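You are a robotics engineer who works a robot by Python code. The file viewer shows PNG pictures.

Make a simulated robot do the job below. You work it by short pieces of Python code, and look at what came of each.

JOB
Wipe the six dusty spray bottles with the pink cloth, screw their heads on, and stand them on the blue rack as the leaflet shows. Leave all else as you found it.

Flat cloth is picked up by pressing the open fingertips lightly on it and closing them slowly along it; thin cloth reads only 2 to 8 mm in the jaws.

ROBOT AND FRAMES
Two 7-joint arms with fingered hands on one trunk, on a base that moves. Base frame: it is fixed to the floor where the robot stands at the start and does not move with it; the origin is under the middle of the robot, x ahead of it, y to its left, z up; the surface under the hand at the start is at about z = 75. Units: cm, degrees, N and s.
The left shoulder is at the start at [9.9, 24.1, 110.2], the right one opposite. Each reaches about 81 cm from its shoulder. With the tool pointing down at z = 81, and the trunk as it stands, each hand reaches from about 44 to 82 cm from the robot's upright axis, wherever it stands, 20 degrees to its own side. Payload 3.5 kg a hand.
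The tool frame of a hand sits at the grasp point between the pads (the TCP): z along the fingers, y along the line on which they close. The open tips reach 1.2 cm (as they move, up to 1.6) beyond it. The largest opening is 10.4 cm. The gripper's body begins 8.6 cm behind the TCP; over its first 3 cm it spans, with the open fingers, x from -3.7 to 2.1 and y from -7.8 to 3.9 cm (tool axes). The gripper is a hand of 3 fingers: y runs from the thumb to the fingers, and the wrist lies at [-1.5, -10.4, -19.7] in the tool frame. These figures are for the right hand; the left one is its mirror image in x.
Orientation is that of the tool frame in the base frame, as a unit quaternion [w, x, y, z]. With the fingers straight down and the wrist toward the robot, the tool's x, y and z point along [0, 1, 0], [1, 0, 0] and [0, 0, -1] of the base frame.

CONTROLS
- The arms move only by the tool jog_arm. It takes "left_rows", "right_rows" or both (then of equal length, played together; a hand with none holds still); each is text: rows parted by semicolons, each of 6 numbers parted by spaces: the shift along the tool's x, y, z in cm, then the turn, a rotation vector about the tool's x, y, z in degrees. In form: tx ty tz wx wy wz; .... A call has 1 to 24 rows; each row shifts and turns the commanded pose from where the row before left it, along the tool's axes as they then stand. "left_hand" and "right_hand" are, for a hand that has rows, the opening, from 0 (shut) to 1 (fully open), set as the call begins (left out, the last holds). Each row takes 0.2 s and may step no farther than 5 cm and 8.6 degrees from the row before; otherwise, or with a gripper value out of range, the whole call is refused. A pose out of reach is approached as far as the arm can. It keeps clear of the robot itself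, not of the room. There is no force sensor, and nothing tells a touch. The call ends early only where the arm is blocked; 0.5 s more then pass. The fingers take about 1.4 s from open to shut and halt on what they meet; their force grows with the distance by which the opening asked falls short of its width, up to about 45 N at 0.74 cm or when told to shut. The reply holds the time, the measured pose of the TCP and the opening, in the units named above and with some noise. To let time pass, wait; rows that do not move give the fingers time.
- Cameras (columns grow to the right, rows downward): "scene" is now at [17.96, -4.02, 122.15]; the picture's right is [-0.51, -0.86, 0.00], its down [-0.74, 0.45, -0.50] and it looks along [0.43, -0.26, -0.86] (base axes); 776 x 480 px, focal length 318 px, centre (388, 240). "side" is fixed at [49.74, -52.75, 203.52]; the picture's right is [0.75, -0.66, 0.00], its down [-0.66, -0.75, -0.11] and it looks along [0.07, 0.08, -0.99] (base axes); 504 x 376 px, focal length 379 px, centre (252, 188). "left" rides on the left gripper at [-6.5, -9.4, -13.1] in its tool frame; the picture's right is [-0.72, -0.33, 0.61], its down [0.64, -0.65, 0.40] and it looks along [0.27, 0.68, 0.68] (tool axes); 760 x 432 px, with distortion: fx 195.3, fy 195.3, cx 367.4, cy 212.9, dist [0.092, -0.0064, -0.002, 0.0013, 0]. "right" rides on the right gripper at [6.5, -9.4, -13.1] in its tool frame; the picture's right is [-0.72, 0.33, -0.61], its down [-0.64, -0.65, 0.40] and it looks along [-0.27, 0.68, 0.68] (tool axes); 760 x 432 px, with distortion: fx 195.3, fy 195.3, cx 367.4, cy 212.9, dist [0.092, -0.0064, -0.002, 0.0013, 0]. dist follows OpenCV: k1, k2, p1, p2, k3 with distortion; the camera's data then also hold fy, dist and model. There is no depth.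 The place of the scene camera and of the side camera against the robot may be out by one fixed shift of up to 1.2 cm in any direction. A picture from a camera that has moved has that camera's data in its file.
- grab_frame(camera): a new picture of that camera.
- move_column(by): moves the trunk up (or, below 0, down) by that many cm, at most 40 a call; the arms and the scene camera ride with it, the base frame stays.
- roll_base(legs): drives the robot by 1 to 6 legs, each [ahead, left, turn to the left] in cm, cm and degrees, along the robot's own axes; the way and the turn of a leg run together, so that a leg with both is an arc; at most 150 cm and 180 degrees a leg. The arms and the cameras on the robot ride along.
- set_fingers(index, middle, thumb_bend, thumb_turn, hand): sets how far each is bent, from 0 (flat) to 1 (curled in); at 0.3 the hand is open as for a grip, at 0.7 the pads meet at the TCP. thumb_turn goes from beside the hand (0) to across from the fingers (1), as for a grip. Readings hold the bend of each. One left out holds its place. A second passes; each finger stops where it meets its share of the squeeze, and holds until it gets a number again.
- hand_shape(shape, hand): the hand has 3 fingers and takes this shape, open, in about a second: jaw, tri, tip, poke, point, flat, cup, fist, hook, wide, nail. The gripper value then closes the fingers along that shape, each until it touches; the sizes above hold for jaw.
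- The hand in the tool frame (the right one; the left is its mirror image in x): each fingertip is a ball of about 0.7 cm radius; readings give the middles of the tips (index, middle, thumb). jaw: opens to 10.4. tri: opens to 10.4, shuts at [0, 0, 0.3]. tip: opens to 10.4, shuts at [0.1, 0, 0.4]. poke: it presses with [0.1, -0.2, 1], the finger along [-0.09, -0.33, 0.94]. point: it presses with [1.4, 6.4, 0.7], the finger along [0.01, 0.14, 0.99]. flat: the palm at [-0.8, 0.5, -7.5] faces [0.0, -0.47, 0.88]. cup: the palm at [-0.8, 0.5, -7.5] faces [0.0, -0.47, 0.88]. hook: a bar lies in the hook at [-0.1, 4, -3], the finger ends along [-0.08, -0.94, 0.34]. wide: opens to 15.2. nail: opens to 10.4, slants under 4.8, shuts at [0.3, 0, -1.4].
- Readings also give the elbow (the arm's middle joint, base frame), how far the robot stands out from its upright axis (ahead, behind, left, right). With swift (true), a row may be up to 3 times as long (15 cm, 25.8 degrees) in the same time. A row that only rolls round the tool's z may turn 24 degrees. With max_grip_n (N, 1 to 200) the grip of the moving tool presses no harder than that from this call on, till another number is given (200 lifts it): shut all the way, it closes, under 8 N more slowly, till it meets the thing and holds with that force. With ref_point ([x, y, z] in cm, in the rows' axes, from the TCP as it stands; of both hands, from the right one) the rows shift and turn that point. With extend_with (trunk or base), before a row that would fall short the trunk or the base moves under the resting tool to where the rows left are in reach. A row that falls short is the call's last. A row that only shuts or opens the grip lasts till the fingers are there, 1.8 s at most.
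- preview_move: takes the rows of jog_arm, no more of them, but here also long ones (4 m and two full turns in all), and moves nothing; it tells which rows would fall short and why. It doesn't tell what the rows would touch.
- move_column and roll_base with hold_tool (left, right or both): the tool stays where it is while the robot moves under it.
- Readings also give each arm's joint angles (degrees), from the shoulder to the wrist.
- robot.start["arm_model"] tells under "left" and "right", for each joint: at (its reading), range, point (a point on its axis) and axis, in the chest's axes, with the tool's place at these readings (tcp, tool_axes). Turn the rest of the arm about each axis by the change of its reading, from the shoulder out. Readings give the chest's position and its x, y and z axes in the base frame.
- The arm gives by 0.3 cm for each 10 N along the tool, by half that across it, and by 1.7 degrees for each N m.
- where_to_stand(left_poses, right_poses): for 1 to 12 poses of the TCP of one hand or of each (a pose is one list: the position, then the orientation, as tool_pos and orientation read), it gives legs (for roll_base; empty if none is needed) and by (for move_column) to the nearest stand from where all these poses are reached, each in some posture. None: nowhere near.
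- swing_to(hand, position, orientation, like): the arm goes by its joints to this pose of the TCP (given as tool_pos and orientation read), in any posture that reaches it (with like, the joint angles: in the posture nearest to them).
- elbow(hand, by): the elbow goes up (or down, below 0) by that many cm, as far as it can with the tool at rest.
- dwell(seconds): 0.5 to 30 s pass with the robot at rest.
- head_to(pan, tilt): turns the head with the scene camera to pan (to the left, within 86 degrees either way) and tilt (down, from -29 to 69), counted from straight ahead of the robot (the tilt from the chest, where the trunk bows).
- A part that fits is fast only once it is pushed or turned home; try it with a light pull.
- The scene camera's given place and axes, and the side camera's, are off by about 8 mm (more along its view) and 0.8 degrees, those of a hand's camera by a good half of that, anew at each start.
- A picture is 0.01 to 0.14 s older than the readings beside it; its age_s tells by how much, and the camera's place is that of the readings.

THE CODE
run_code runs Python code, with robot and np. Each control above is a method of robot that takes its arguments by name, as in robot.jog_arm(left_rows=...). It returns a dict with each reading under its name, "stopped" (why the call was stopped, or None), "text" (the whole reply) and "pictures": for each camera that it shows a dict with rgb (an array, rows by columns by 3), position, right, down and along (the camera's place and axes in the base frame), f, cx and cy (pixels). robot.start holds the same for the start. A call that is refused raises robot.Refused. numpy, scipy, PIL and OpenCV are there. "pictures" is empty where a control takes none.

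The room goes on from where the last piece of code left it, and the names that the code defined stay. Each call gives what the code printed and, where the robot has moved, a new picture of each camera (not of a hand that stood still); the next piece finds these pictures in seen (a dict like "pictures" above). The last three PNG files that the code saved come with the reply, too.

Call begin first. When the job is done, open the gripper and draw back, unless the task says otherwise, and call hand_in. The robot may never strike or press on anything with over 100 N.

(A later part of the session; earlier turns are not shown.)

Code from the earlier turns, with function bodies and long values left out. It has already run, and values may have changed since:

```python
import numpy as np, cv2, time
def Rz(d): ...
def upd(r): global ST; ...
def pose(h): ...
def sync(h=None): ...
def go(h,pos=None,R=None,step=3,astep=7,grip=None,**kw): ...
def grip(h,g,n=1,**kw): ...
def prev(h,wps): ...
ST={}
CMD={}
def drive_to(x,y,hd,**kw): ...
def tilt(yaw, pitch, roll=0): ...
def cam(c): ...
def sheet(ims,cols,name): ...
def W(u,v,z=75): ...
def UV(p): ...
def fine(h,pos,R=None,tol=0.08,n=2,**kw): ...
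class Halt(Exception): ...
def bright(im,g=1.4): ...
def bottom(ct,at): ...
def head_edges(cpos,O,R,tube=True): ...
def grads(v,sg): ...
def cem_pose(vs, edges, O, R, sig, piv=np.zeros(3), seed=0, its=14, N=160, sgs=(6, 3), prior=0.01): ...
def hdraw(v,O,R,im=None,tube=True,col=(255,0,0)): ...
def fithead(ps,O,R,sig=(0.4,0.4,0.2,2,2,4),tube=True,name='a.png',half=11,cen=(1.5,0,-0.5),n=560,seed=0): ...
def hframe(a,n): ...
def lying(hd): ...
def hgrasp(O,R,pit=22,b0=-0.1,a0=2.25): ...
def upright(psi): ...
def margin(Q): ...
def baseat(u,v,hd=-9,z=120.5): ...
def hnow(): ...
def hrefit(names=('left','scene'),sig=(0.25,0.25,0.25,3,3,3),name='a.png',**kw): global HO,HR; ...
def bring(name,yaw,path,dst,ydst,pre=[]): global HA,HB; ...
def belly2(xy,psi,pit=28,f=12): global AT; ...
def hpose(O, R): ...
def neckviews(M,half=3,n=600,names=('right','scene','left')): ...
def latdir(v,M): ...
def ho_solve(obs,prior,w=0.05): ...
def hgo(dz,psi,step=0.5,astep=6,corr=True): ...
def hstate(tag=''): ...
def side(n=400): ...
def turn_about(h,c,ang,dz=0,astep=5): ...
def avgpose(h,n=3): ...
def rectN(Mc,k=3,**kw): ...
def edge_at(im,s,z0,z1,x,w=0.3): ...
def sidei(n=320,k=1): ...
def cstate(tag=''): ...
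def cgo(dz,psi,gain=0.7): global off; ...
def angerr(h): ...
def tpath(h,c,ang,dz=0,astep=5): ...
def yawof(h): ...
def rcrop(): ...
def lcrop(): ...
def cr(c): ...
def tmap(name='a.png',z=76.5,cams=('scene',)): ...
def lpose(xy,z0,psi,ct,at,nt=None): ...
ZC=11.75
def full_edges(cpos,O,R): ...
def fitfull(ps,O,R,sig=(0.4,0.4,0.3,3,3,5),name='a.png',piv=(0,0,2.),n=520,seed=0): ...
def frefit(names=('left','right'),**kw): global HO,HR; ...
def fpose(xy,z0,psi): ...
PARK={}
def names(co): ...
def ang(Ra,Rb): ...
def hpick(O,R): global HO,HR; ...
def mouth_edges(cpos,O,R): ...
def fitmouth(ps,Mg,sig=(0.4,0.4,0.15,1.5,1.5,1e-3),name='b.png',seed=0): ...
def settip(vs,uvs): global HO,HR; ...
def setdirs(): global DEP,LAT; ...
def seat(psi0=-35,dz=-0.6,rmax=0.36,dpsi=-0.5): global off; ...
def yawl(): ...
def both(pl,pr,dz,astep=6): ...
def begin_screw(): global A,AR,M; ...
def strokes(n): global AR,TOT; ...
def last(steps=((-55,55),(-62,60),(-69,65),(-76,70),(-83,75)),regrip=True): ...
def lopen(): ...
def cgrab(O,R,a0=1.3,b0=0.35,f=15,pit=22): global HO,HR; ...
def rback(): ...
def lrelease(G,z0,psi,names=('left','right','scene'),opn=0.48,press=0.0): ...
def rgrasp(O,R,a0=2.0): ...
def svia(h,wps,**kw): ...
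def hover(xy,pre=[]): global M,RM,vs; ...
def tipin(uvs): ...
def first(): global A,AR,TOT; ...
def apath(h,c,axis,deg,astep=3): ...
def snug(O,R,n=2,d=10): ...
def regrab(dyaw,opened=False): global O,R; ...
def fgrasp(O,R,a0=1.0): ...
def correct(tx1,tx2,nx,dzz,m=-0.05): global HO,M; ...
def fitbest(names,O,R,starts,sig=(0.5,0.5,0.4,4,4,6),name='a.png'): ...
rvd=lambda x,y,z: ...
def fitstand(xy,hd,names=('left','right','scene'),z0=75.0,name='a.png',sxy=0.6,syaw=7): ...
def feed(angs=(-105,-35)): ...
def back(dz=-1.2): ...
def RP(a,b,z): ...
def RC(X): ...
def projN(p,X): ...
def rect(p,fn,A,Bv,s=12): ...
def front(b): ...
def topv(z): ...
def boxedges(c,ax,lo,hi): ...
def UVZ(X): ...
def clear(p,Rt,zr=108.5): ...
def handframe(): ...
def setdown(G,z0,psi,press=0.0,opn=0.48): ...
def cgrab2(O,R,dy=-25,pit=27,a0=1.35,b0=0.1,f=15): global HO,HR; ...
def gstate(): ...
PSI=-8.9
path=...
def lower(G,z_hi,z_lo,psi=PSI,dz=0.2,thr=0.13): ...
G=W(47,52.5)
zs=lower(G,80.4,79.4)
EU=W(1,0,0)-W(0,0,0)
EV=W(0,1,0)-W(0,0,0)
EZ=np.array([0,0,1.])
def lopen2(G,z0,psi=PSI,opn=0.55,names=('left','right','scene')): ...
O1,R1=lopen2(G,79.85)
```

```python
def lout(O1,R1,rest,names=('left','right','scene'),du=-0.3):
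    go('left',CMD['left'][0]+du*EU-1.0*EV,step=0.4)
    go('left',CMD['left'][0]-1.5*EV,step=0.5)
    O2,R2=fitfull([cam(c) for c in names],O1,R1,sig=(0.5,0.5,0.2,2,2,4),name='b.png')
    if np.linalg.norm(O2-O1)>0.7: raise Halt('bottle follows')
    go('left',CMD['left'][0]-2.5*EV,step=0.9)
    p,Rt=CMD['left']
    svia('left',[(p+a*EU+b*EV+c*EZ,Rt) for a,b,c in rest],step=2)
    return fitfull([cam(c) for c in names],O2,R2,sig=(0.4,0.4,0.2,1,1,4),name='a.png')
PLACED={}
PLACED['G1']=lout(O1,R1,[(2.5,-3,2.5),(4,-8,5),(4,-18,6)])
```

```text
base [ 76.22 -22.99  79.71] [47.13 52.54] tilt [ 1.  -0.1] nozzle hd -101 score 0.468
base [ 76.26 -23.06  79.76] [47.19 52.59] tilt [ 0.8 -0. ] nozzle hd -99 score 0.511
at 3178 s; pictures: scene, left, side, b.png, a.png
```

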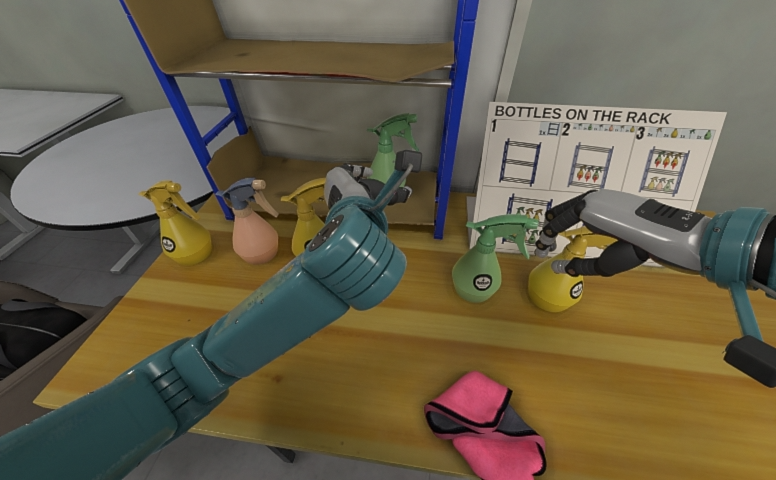

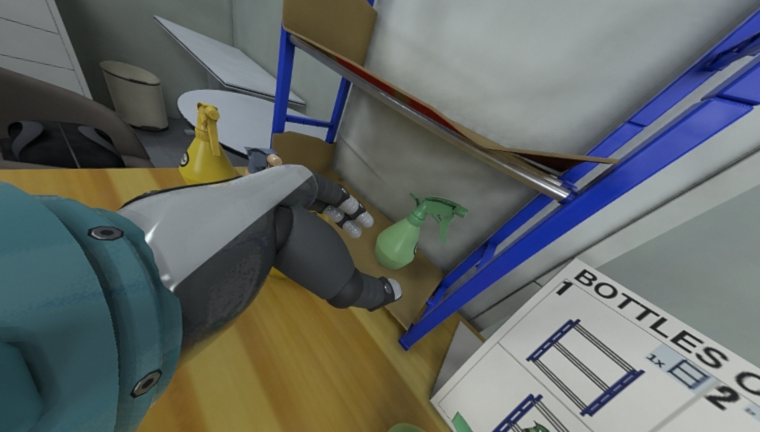

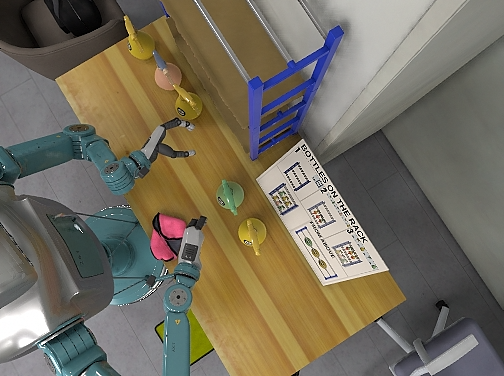

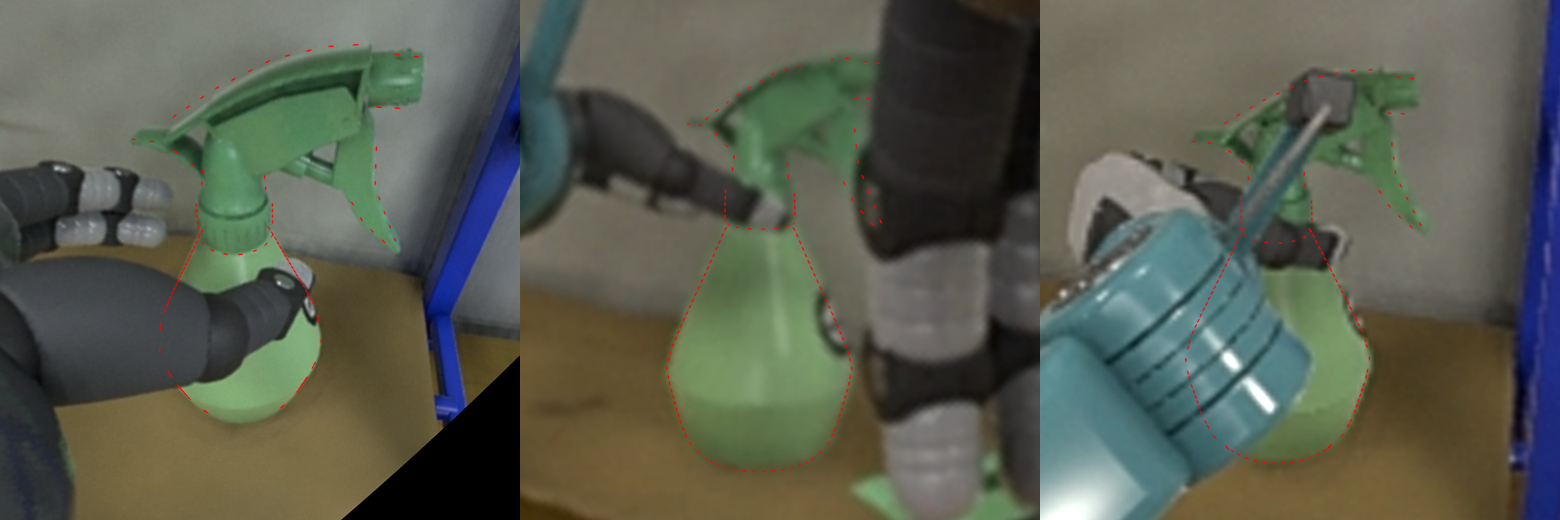

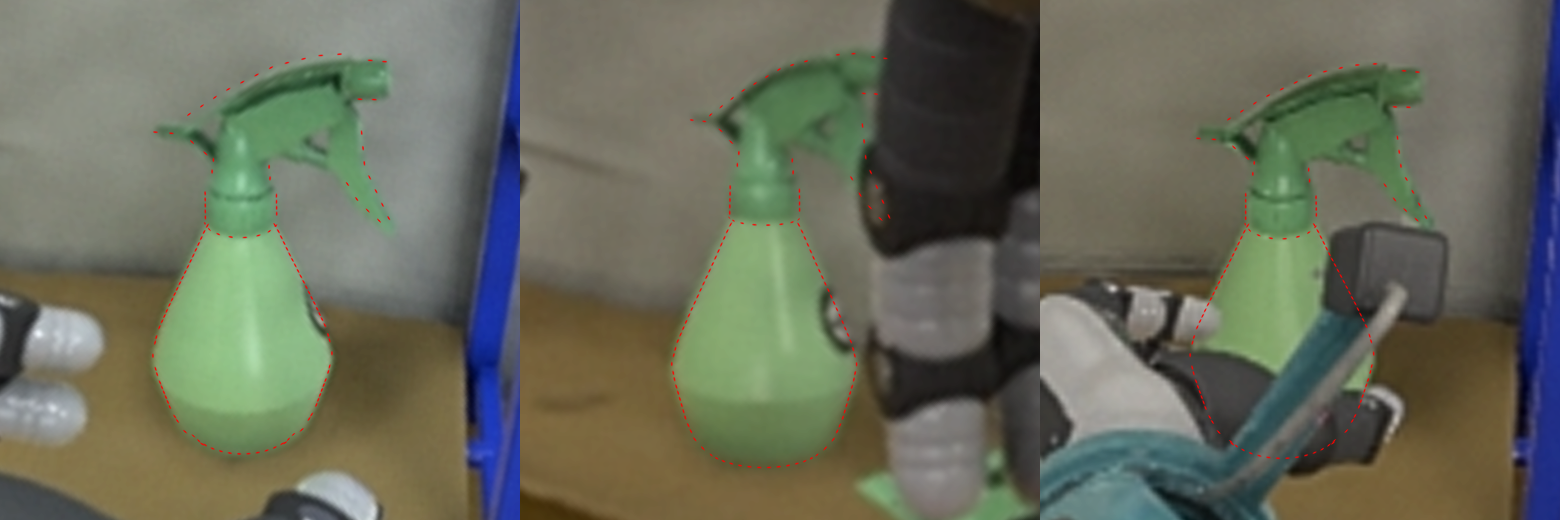

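```python
sync()
print(UV(pose('right')[0]),pose('right')[0],ST['right_joint angles'])
svia('right',[(W(84,12,100),tilt(35,25))],step=3)
O,R=PARK['Y1']
O,R=fitstand(O[:2],-91,names=('scene','right'),name='b.png')
pg,Rg=hgrasp(O,R,25,0.1,1.35); fw=R[:,1]
print(prev('left',[(W(48,24,98),CMD['left'][1]),(pg-10*fw+[0,0,3],Rg),(pg-6*fw,Rg),(pg,Rg),(pg+8*EU-3*EV+[0,0,2],Rg),hgrasp(W(50,30,75+ZC),Rz(-110),25,0.1,1.35)]))
print(ST['left_joint angles'],[j['range'] for j in robot.start['arm_model']['left']['joints']] if 'joints' in robot.start['arm_model']['left'] else robot.start['arm_model']['left'])
```

```text
[72.43 18.82] [ 38.99 -42.77  98.3 ] [151.6, 58.6, -147.7, 136.1, 22.7, -17.4, 84.3]
base [60.67 -7.56 75.02] [34.29 34.79] tilt [-0.1 -0.1] nozzle hd -95 score 0.492
base [60.68 -7.53 75.05] [34.25 34.8 ] tilt [-0.1 -0.3] nozzle hd -95 score 0.491
every row is in reach
left fingertips at the last pose, as now bent (base frame): [[55.5, -19.4, 88.5], [54.8, -19.3, 87.0], [52.7, -26.1, 88.0]]
[51.3, 11.8, -48.8, 121.9, -23.0, -101.7, 125.4] {'at': [102.17, 9.51, -66.89, 111.61, 58.04, -115.17, 87.06], 'range': [[-66.0, 170.0], [-23.0, 147.0], [-147.0, 147.0], [2.0, 144.0], [-164.0, 164.0], [-115.0, 115.0], [-172.0, 172.0]], 'point': [[2.0, 17.35, 0.0], [2.0, 24.05, 0.0], [10.72, 25.55, 1.88], [31.27, 26.43, 7.47], [31.29, 17.85, 11.22], [25.73, 0.74, 17.09], [29.93, 0.74, 13.54]], 'axis': [[0.0, -1.0, 0.0], [-0.2109, 0.0, 0.9775], [-0.9641, -0.1652, -0.208], [0.2573, -0.3871, -0.8854], [0.294, 0.9042, -0.3099], [-0.6448, -0.0517, -0.7626], [-0.7636, -0.0008, 0.6457]], 'slides': [False, False, False, False, False, False, False], 'tcp': [40.28, -0.76, 0.16], 'tool_axes': [[-0.0008, 1.0, 0.0002], [0.9752, 0.0008, 0.2212], [0.2212, 0.0004, -0.9752]]}
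at 3179 s; pictures: scene, right, side, b.png
```

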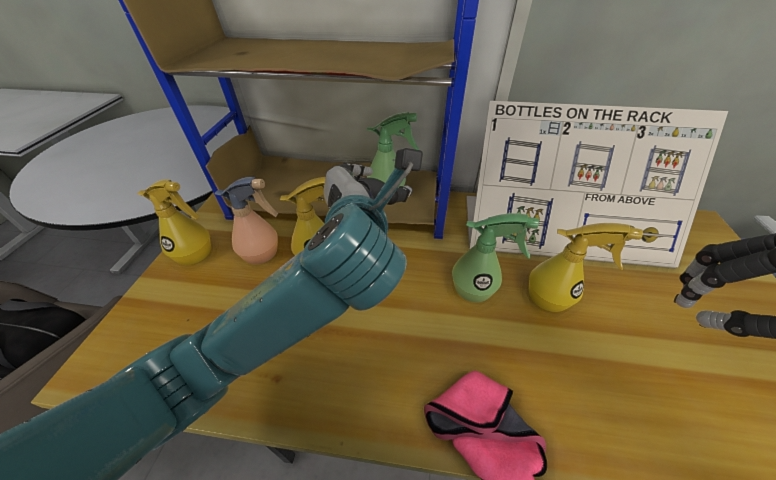

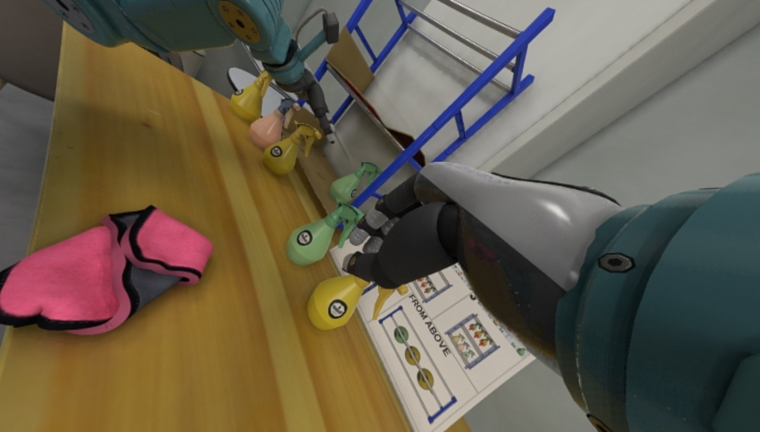

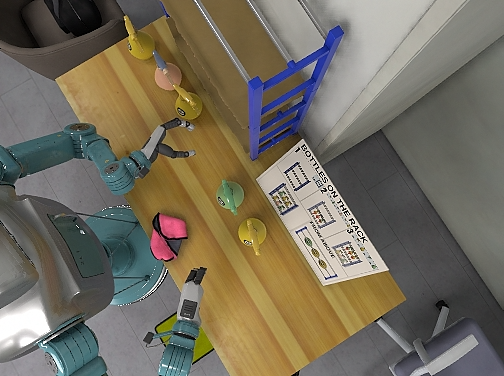

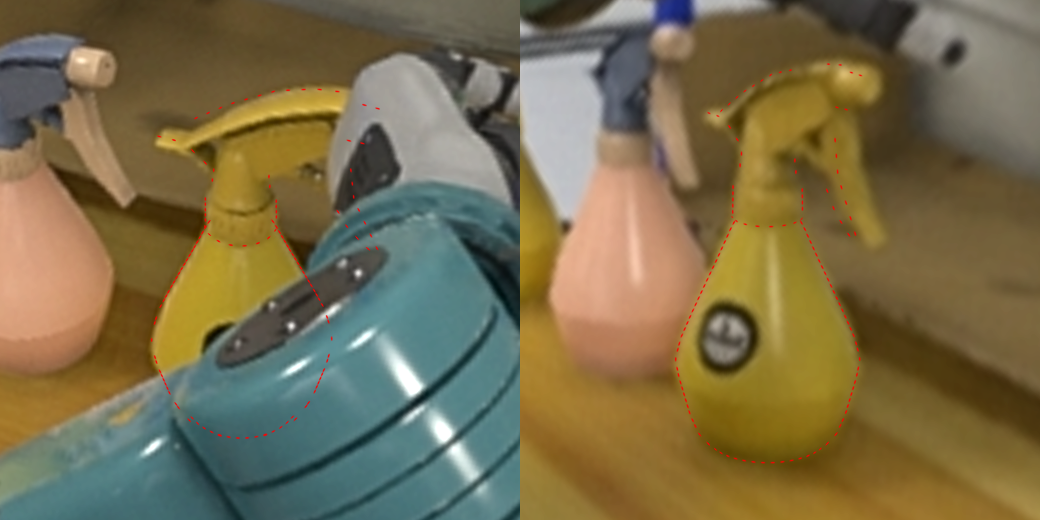

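```python
print(ST['left_elbow'])
r=upd(robot.move_column(by=8,hold_tool='both')); print(r['stopped'],ST['chest position'],ST['left_elbow']); sync()
def capproach(O,R,dy=0,pit=25,pre=[],opn=0.46,names=('left','right','scene'),z0=75.0):
    sync('left')
    pg,Rg=hgrasp(O,R@Rz(dy),pit,0.1,1.35); fw=(R@Rz(dy*0.7))[:,1]
    svia('left',pre+[(pg-10*fw+[0,0,2],Rg),(pg-6*fw,Rg)],step=2.5,astep=6,grip=opn)
    print(ST['left_joint angles'],'elbow',UV(np.array(ST['left_elbow'])),ST['left_elbow'][2])
    hd=np.degrees(np.arctan2(R[1,0],R[0,0]))
    return fitstand(O[:2],hd,names=names,name='b.png',z0=z0,sxy=0.5,syaw=5)
def cin(O,R,dy=0,pit=25,lift=1.5,names=('left','right','scene')):
    sync('left')
    pg,Rg=hgrasp(O,R@Rz(dy),pit,0.1,1.35); fw=(R@Rz(dy*0.7))[:,1]
    fine('left',pg-4.5*fw,Rg,step=1.0,astep=4,tol=0.15,n=1)
    cgrab2(O,R,dy,pit)
    go('left',CMD['left'][0]+[0,0,lift],step=0.5)
    out=frefit(names,sig=(0.4,0.4,0.3,3,3,5)); gstate(); print(ST['left_finger_gap'],'elbow',ST['left_elbow'])
    return out
O,R=capproach(O,Rz(-91),0,pre=[(W(48,23,98),CMD['left'][1])])
```

```text
[27.98, 1.88, 89.61]
None [-1.43, -21.78, 120.09] [22.67, 4.01, 96.41]
[27.9, 9.7, -39.6, 91.4, -49.8, -91.8, 153.5] elbow [30.87 -9.95] 92.3
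base [60.52 -7.64 75.01] [34.4  34.65] tilt [ 0.1 -0.3] nozzle hd -86 score 0.578
base [60.5 -7.6 75. ] [34.36 34.63] tilt [ 0.1 -0.5] nozzle hd -86 score 0.585
at 3183 s; pictures: scene, left, side, b.png
```

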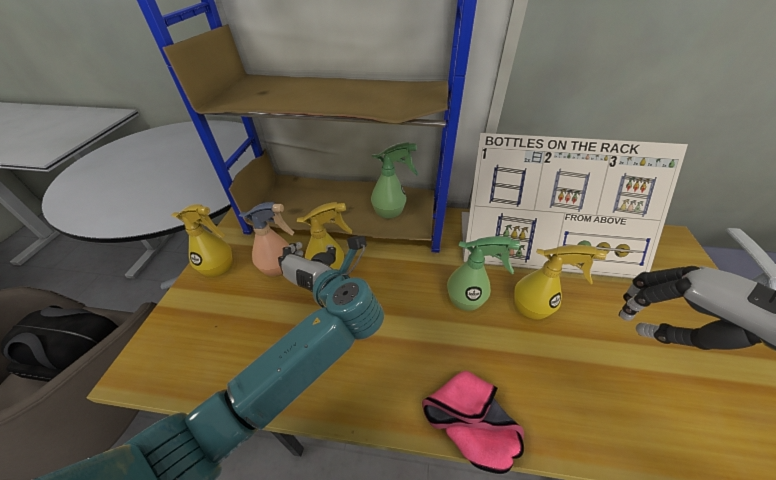

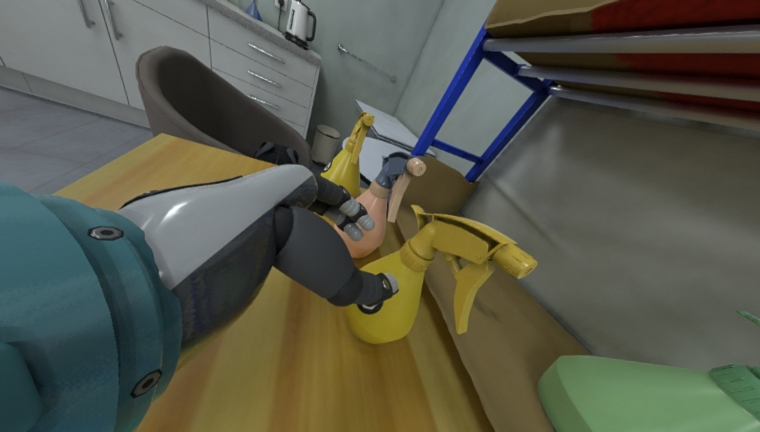

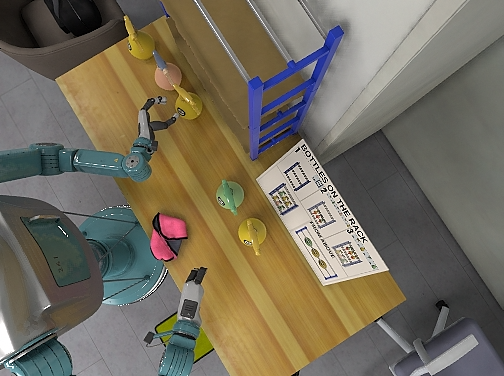

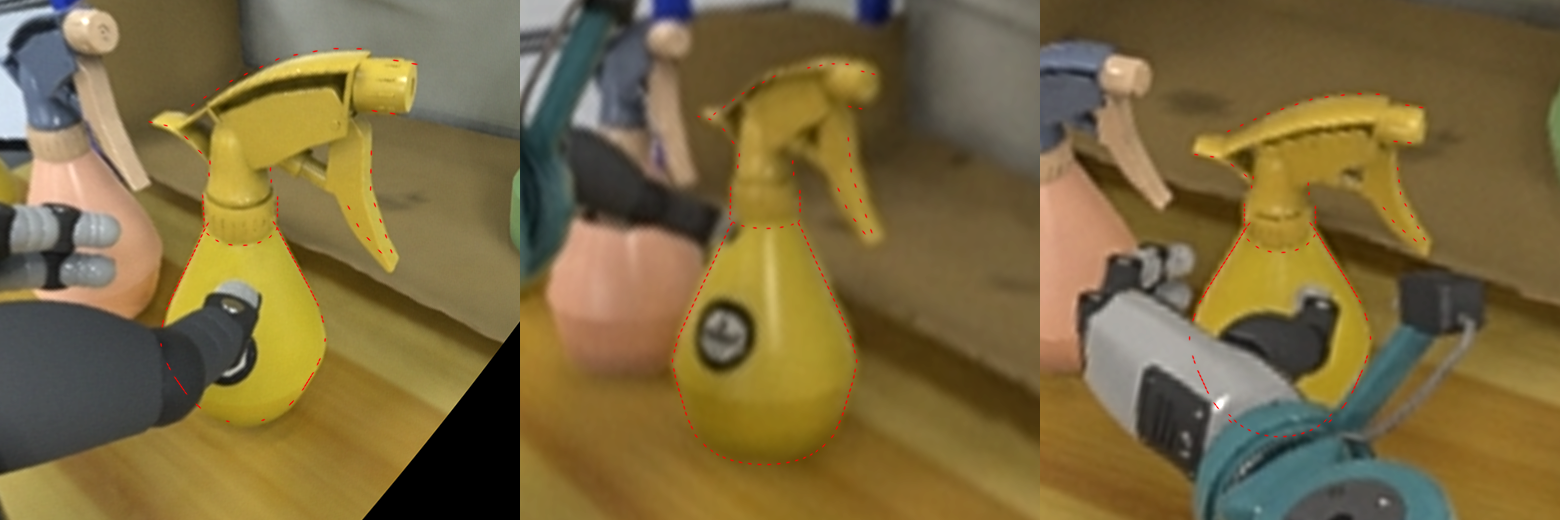

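```python
O,R=cin(O,R,-5)
sync('left'); G=W(50,30)
svia('left',[fpose(W(38,32),77,0),fpose(G,77,-14)],step=2.5,astep=5)
O,R=frefit(('left','right','scene'),sig=(0.3,0.3,0.3,2,2,4),name=None)
PARK['Y1']=lrelease(G,75,-14,names=('left','right','scene'))
print(ST['left_joint angles'],ST['left_elbow'])
```

```text
collar grip 2.7 [[-0.6, 1.82, 0.44], [1.14, 2.05, 0.46], [-0.03, -2.51, 0.27]]
base [60.44 -8.38 76.5 ] [35.13 34.69] tilt [-0.4  1.3] nozzle hd -85 score 0.467
HO [ 1.43 -0.43  0.27] a [-0.9   0.02 -0.43] n [-0.06 -1.    0.08]
hand pitch 25 yaw -5
2.7 elbow [21.2, 0.73, 94.92]
base [ 53.98 -22.37  76.72] [49.95 30.48] tilt [-2.2 -0.7] nozzle hd -102 score 0.484
HO [ 1.59 -0.5   0.28] a [-0.89 -0.   -0.46] n [-0.05 -0.99  0.11]
set down err [-0.17  0.16  0.08]
base [ 53.81 -22.    75.07] [49.61 30.25] tilt [-1.2 -1.2] nozzle hd -106 score 0.468
tips [[-3.7  1.3  1.8]
 [-3.7  0.5  0.2]
 [ 2.8  0.3  1.4]]
base [ 54.31 -21.92  74.94] [49.46 30.73] tilt [-2.5 -1.3] nozzle hd -106 score 0.477
base [ 53.92 -22.03  75.01] [49.63 30.36] tilt [-1.3 -0.7] nozzle hd -105 score 0.579
[20.1, 7.8, -54.2, 109.4, -53.0, -94.7, 143.4] [12.69, 1.96, 90.8]
at 3200 s; pictures: scene, left, side, b.png, a.png
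```

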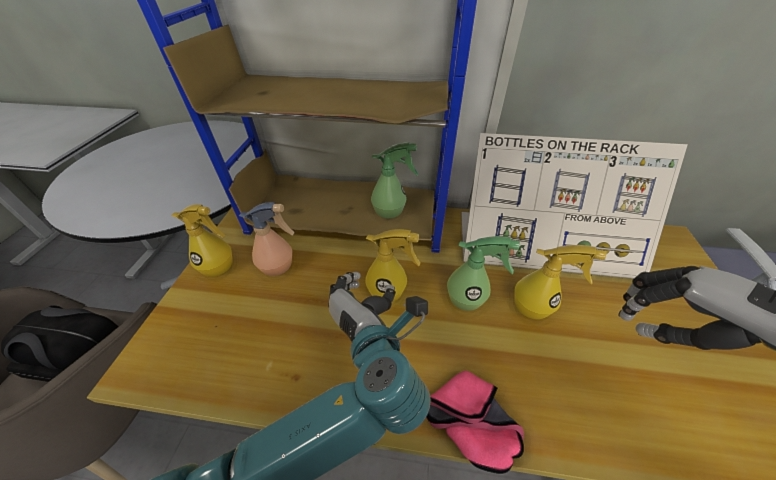

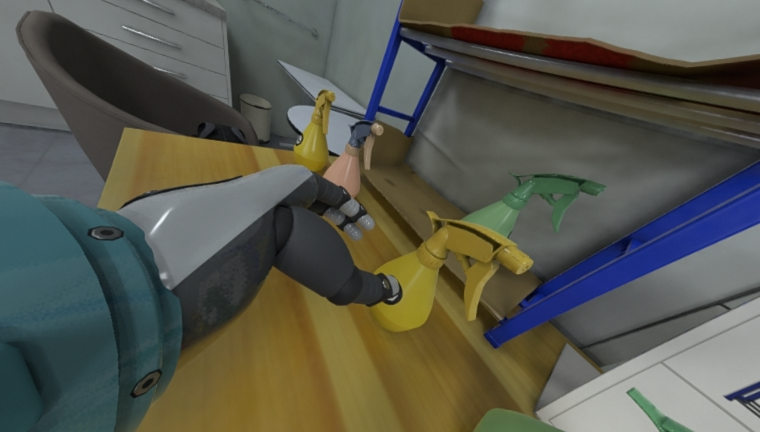

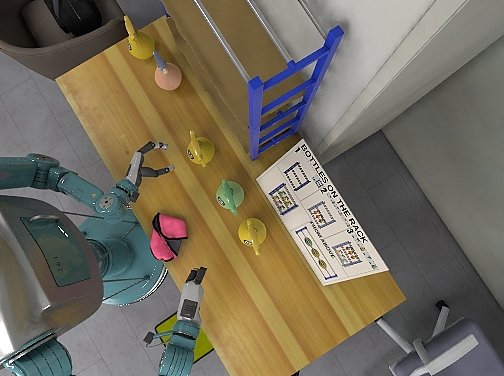

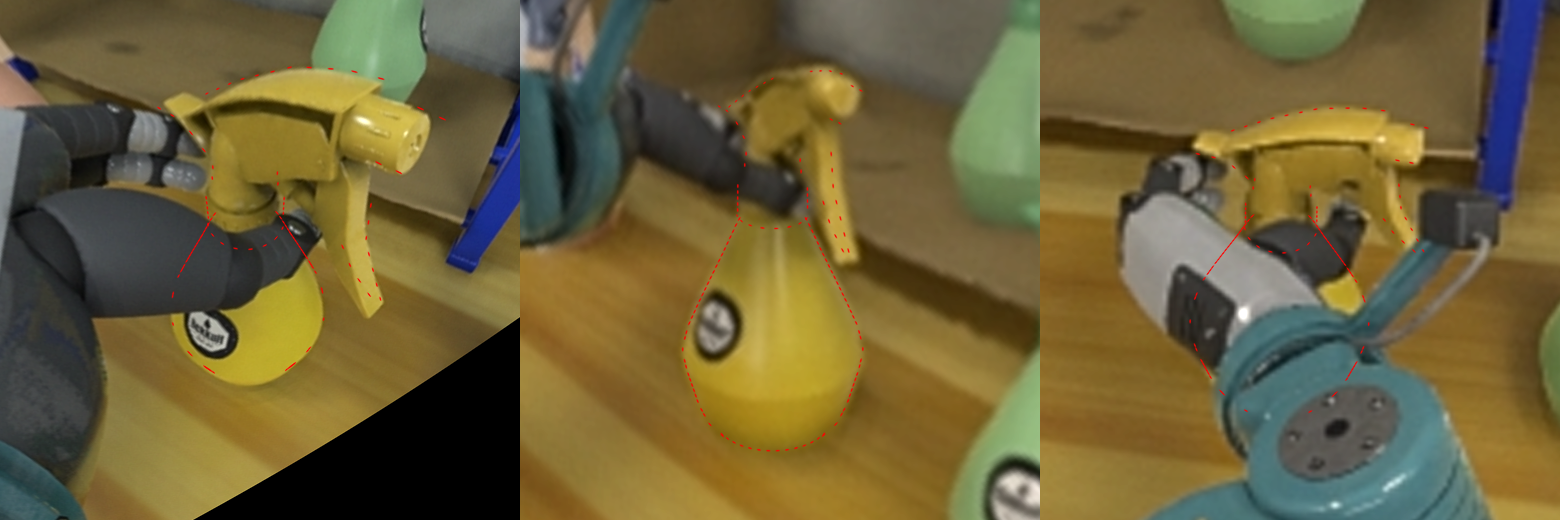

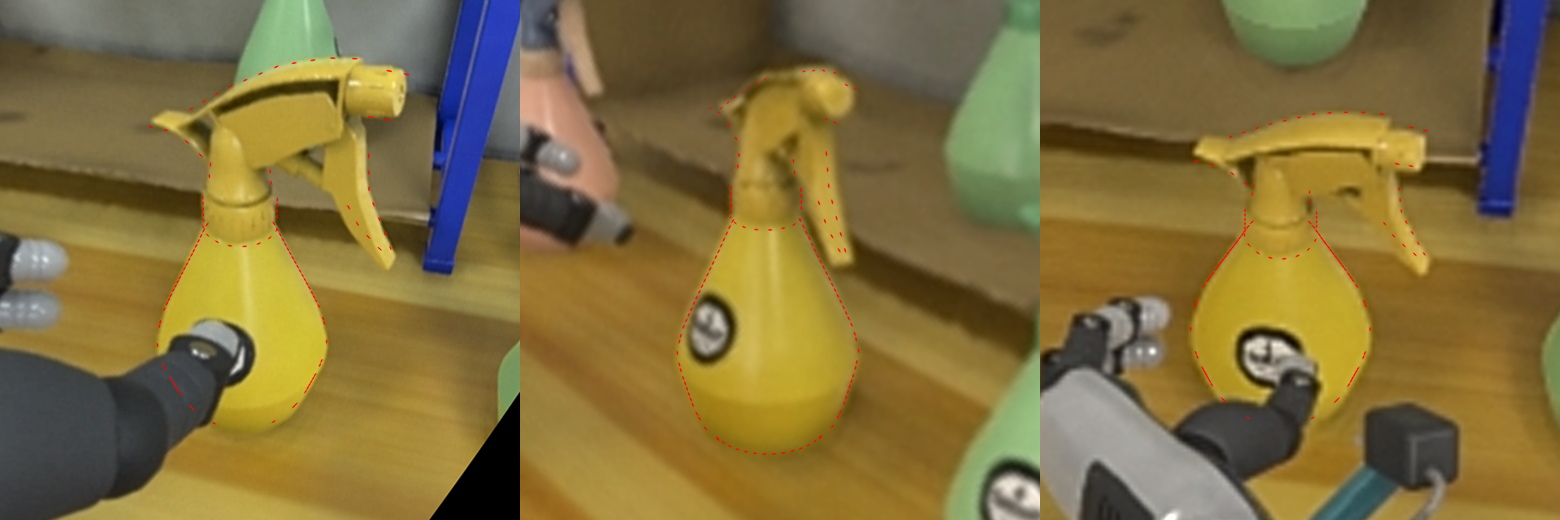

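```python
x=W(46,-29); drive_to(x[0],x[1],-8.9)
O,R=PARK['P']
O,R=capproach(O,Rz(-104),0)
```

```text
base [-4.69, -9.17, -9.1] None
[23.0, 21.7, -38.9, 101.5, -41.0, -79.7, 150.2] elbow [ 12.72 -12.81] 92.6
base [61.75  4.82 75.02] [21.89 33.95] tilt [ 0.1 -0.2] nozzle hd -97 score 0.557
base [61.71  4.84 75.03] [21.88 33.91] tilt [ 0.1 -0.4] nozzle hd -97 score 0.568
at 3204 s; pictures: scene, right, left, side, b.png
```

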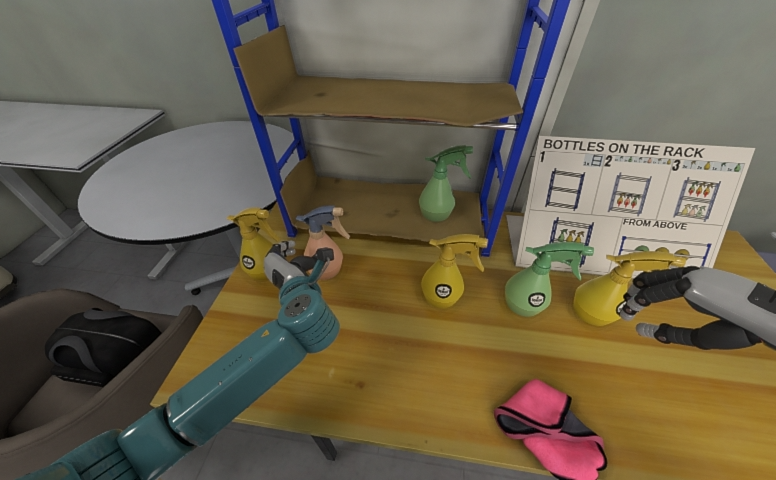

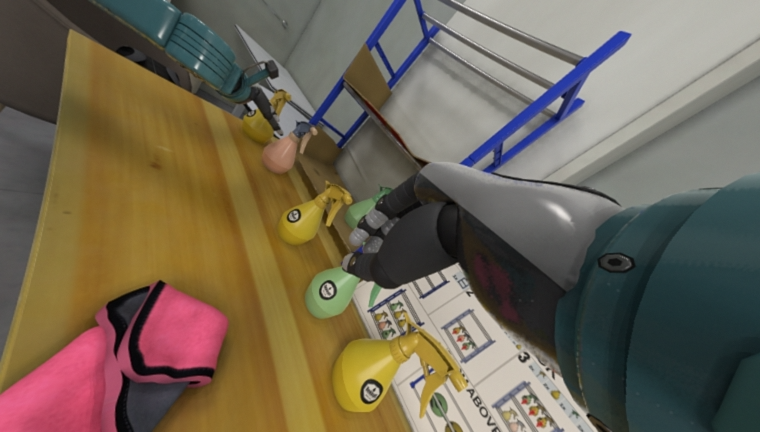

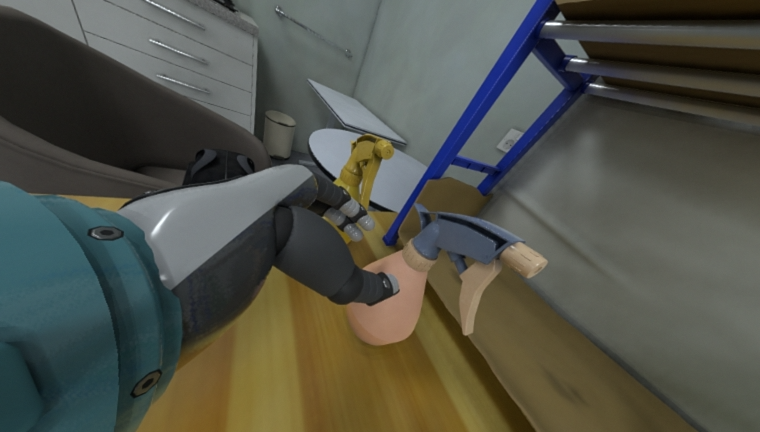

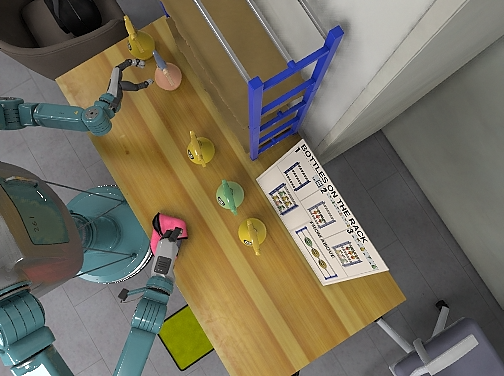

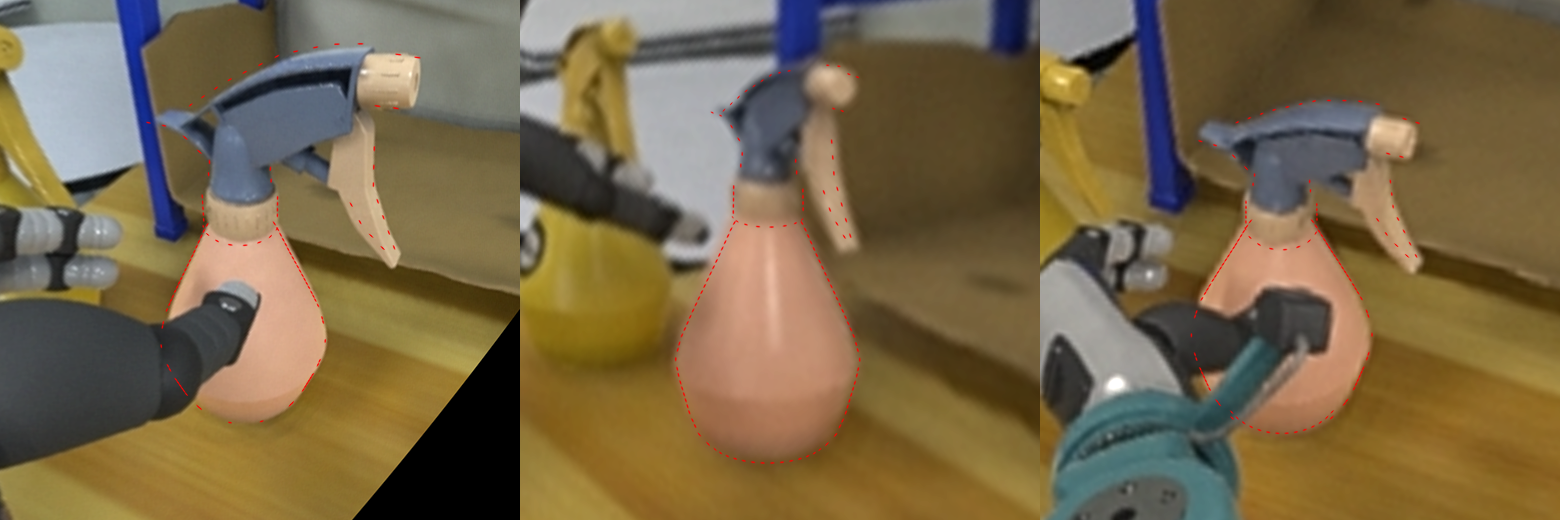

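```python
O,R=cin(O,R,-7)
sync('left'); G=W(33,31)
svia('left',[fpose(W(26,33),77,-7),fpose(G,77,-14)],step=2.5,astep=5)
O,R=frefit(('left','right','scene'),sig=(0.3,0.3,0.3,2,2,4),name=None)
O,R=setdown(G,75,-14)
O,R=fitstand(O[:2],-104,name='b.png')
sync('left'); cgrab2(O,R,-22,25)
go('left',CMD['left'][0]+[0,0,1.5],step=0.5)
O,R=frefit(('left','right','scene'),sig=(0.4,0.4,0.3,3,3,5)); gstate()
for (u,v,z) in ((34.5,44,82),(34.7,49,81.5),(34.7,52.5,81),(34.7,52.5,79.8)):
    print(u,v,z,clear(*fpose(W(u,v),z,-8.9)))
```

```text
collar grip 2.63 [[-0.54, 1.7, 0.38], [1.1, 1.91, 0.36], [-0.02, -2.2, 0.2]]
base [61.69  4.74 76.59] [21.98 33.9 ] tilt [-1.5 -1.7] nozzle hd -97 score 0.487
HO [ 1.3  -0.38  0.04] a [-0.9  -0.04 -0.44] n [-0.01 -0.99  0.11]
hand pitch 26 yaw -7
2.63 elbow [20.89, 18.22, 94.22]
base [56.88 -5.58 77.  ] [32.92 30.74] tilt [-0.7 -0.3] nozzle hd -104 score 0.477
HO [ 1.25 -0.47  0.05] a [-0.89 -0.04 -0.45] n [-0.01 -0.99  0.12]
set down err [ 0.33 -0.04  0.03] 2.65
base [57.61 -5.51 75.01] [32.73 31.46] tilt [ 0.1 -0.1] nozzle hd -110 score 0.478
base [57.62 -5.5  75.02] [32.73 31.46] tilt [ 0.2 -0. ] nozzle hd -110 score 0.481
collar grip 2.72 [[-0.62, 1.83, 0.46], [1.14, 1.94, 0.4], [-0.05, -2.3, 0.2]]
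base [57.61 -5.71 76.43] [32.94 31.48] tilt [-1.   0.6] nozzle hd -104 score 0.539
HO [ 1.3  -0.24  0.39] a [-0.9  -0.   -0.44] n [-0.2  -0.89  0.41]
hand pitch 26 yaw -27
34.5 44 82 cam rod 10.7 card 8.7 post 22.1 top 109.7 lens [ 38.6  32.2 106.8] wrist [ 35.2  23.3 102.5]
34.7 49 81.5 cam rod 5.7 card 4.0 post 19.7 top 109.2 lens [ 38.8  37.2 106.3] wrist [ 35.4  28.3 102. ]
34.7 52.5 81 cam rod 2.5 card 1.7 post 18.5 top 108.7 lens [ 38.8  40.7 105.8] wrist [ 35.4  31.8 101.5]
34.7 52.5 79.8 cam rod 3.2 card 2.7 post 18.5 top 107.5 lens [ 38.8  40.7 104.6] wrist [ 35.4  31.8 100.3]
at 3220 s; pictures: scene, left, side, b.png, a.png
```

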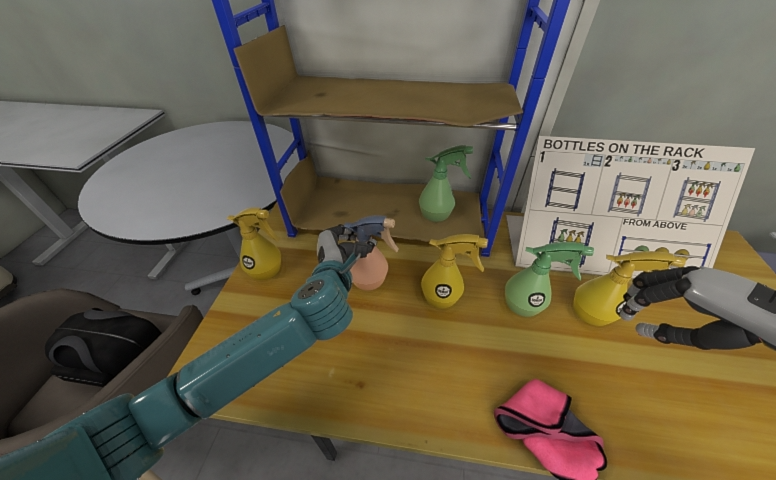

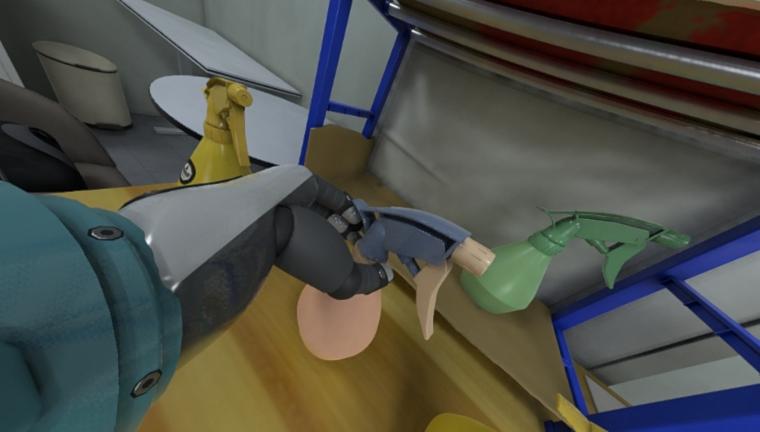

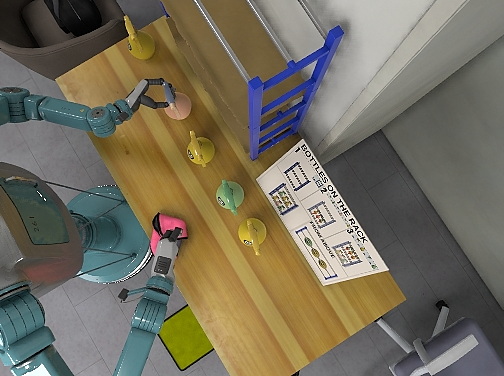

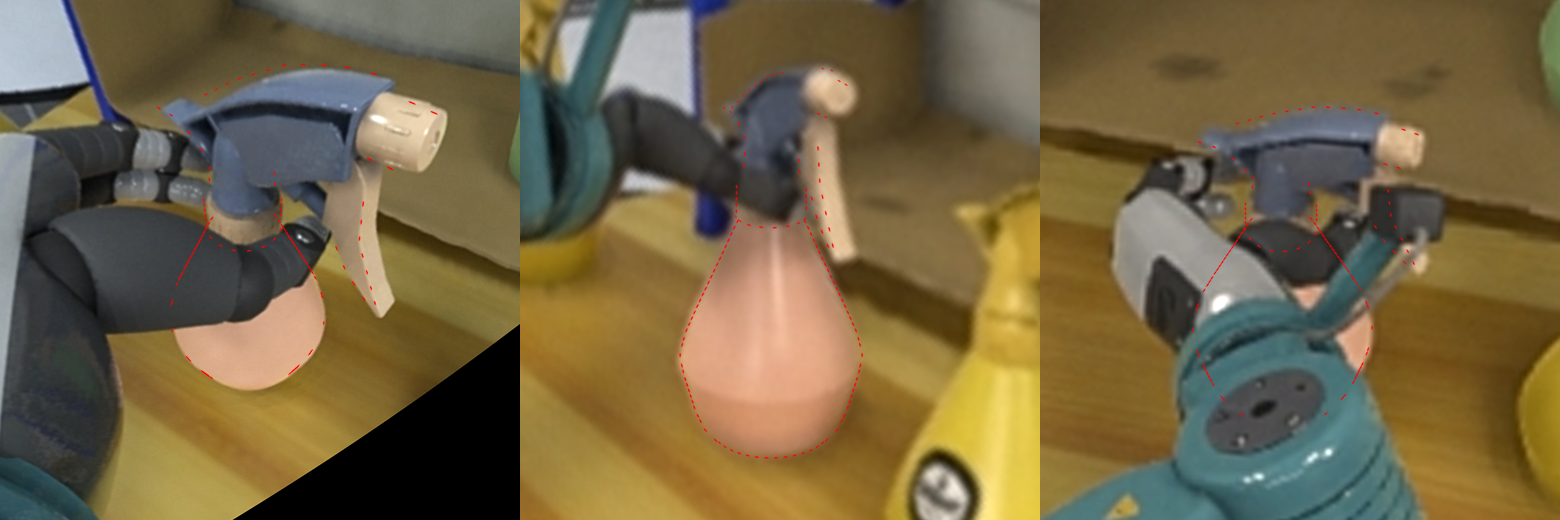

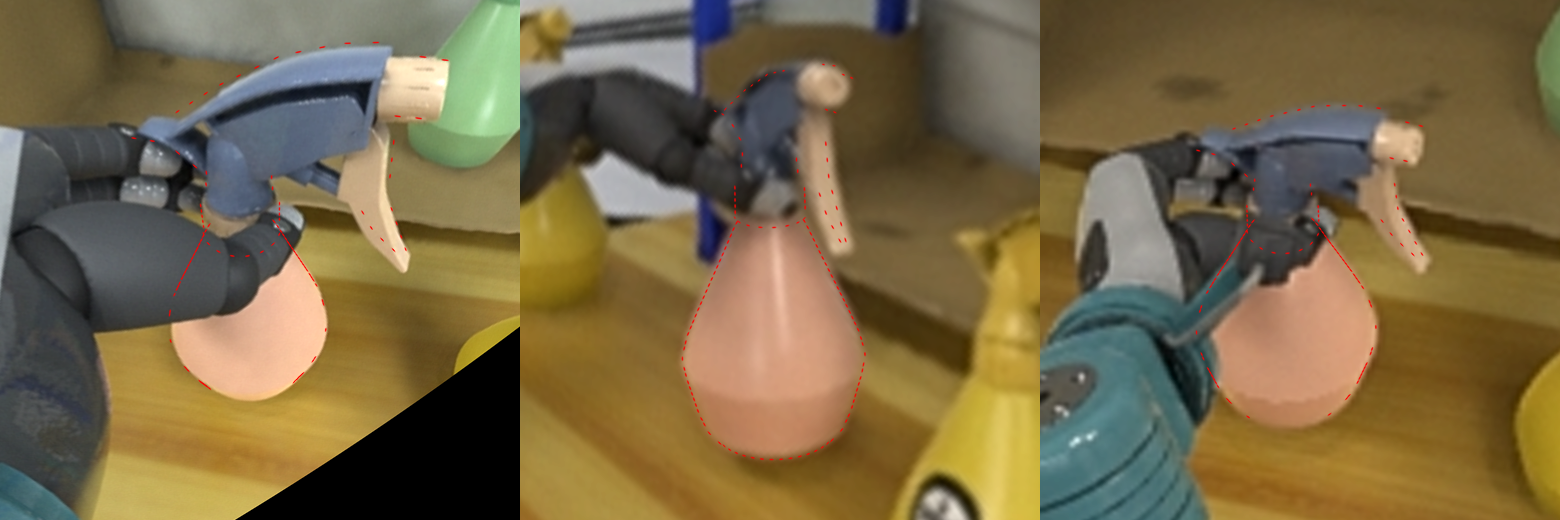

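```python
sync('left')
svia('left',[fpose(W(33,31.5),82.5,-11),fpose(W(33.5,40),82.5,PSI)],step=2.2,astep=5)
r=upd(robot.move_column(by=-6,hold_tool='both')); print(r['stopped'],ST['chest position'],ST['left_elbow']); sync()
O,R=frefit(('left','right','scene'),sig=(0.3,0.3,0.3,2,2,4),name=None); gstate()
G=W(34.8,52.5)
svia('left',[fpose(W(34,48),82,PSI),fpose(G,81.0,PSI)],step=1.5,astep=4)
print(ST['left_joint angles'],ST['left_elbow'],ST['left_finger_gap'],pose('left')[0]-CMD['left'][0])
O,R=frefit(('left','right','scene'),sig=(0.3,0.3,0.3,2,2,4)); gstate()
print(clear(*pose('left')))
```

```text
None [1.98, -10.33, 114.38] [29.73, 15.75, 92.91]
base [65.99 -7.98 82.55] [33.88 40.12] tilt [-1.  1.] nozzle hd -100 score 0.527
HO [ 1.46 -0.37  0.18] a [-0.89 -0.   -0.46] n [-0.21 -0.9   0.4 ]
hand pitch 28 yaw -26
[71.6, -0.6, -41.5, 44.3, -19.0, -49.9, 132.9] [34.4, 6.89, 100.97] 2.54 [-0.21  0.03 -0.14]
base [ 78.05 -10.75  80.83] [34.75 52.46] tilt [-2.1 -0.7] nozzle hd -99 score 0.470
HO [ 1.56 -0.61  0.08] a [-0.88 -0.03 -0.48] n [-0.19 -0.9   0.4 ]
hand pitch 29 yaw -27
cam rod 2.2 card 1.5 post 18.0 top 108.7 lens [ 39.3  41.  105.8] wrist [ 35.9  32.  101.8]
at 3226 s; pictures: scene, left, side, a.png
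```

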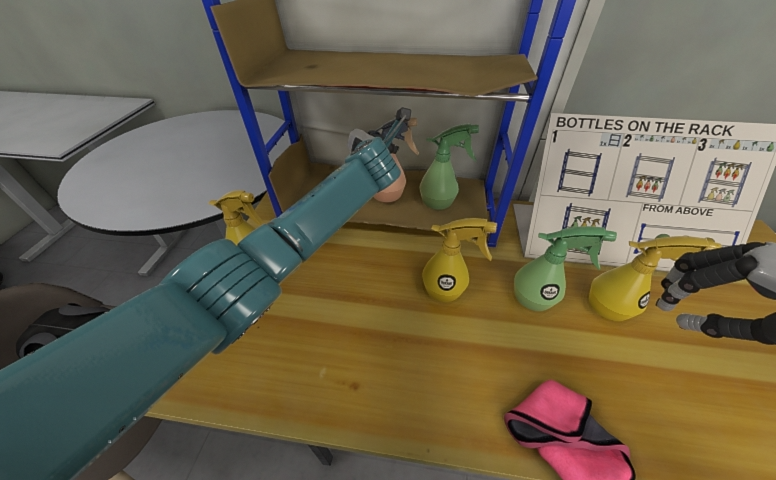

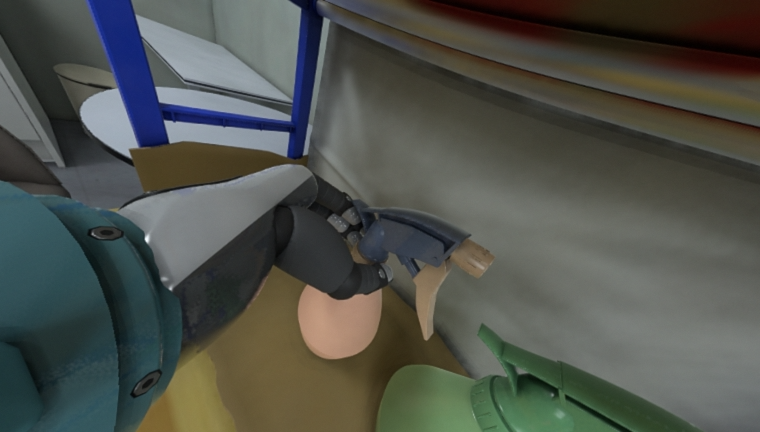

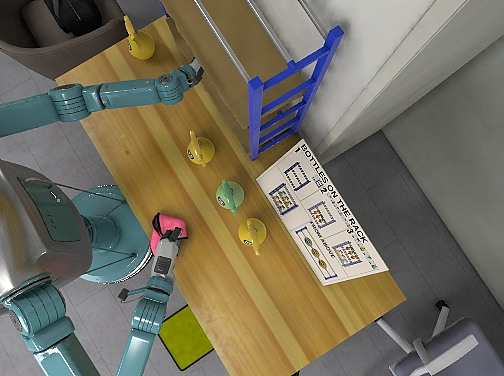

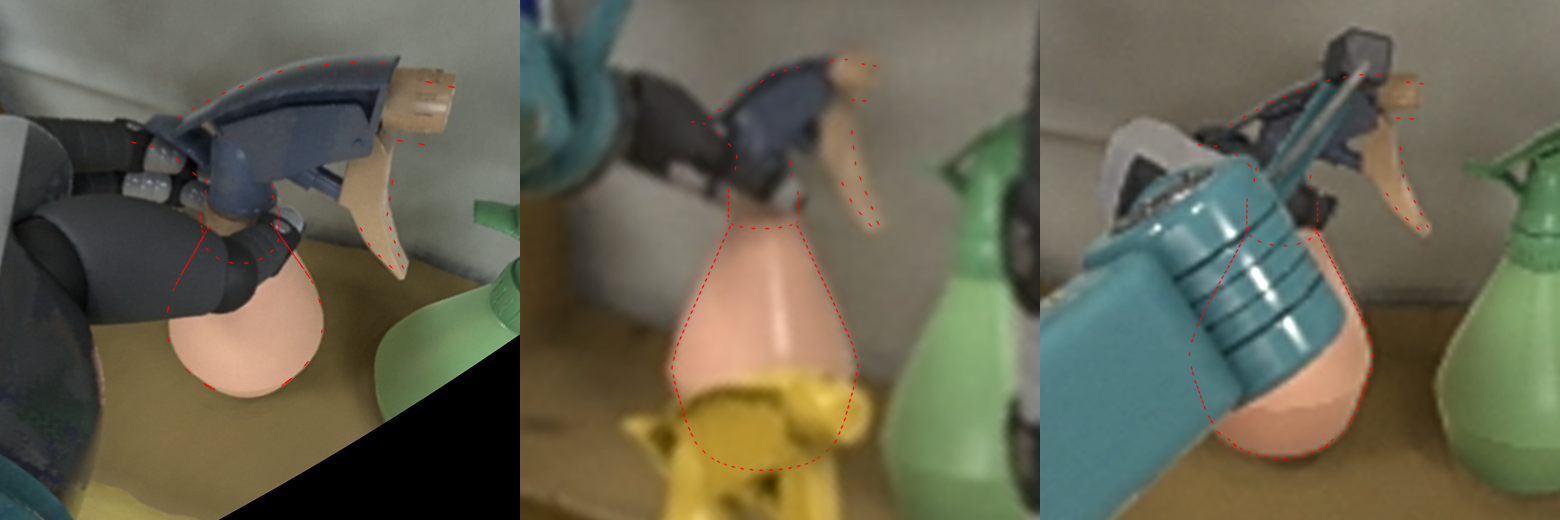

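```python
HO=np.array([1.35,-0.28,0.36]); HR=hframe(np.array([-0.897,-0.005,-0.442]),np.array([-0.2,-0.89,0.41])); gstate()
zs=lower(G,80.4,79.5,thr=0.1); print(zs)
```

```text
hand pitch 26 yaw -27
z 80.40 [-0.    0.09  0.02] 2.54 img diff 0.0
z 80.20 [ 0.05 -0.15  0.13] 2.54 img diff 1.6
80.33132863132795
at 3227 s; pictures: scene, left, side, b.png
```

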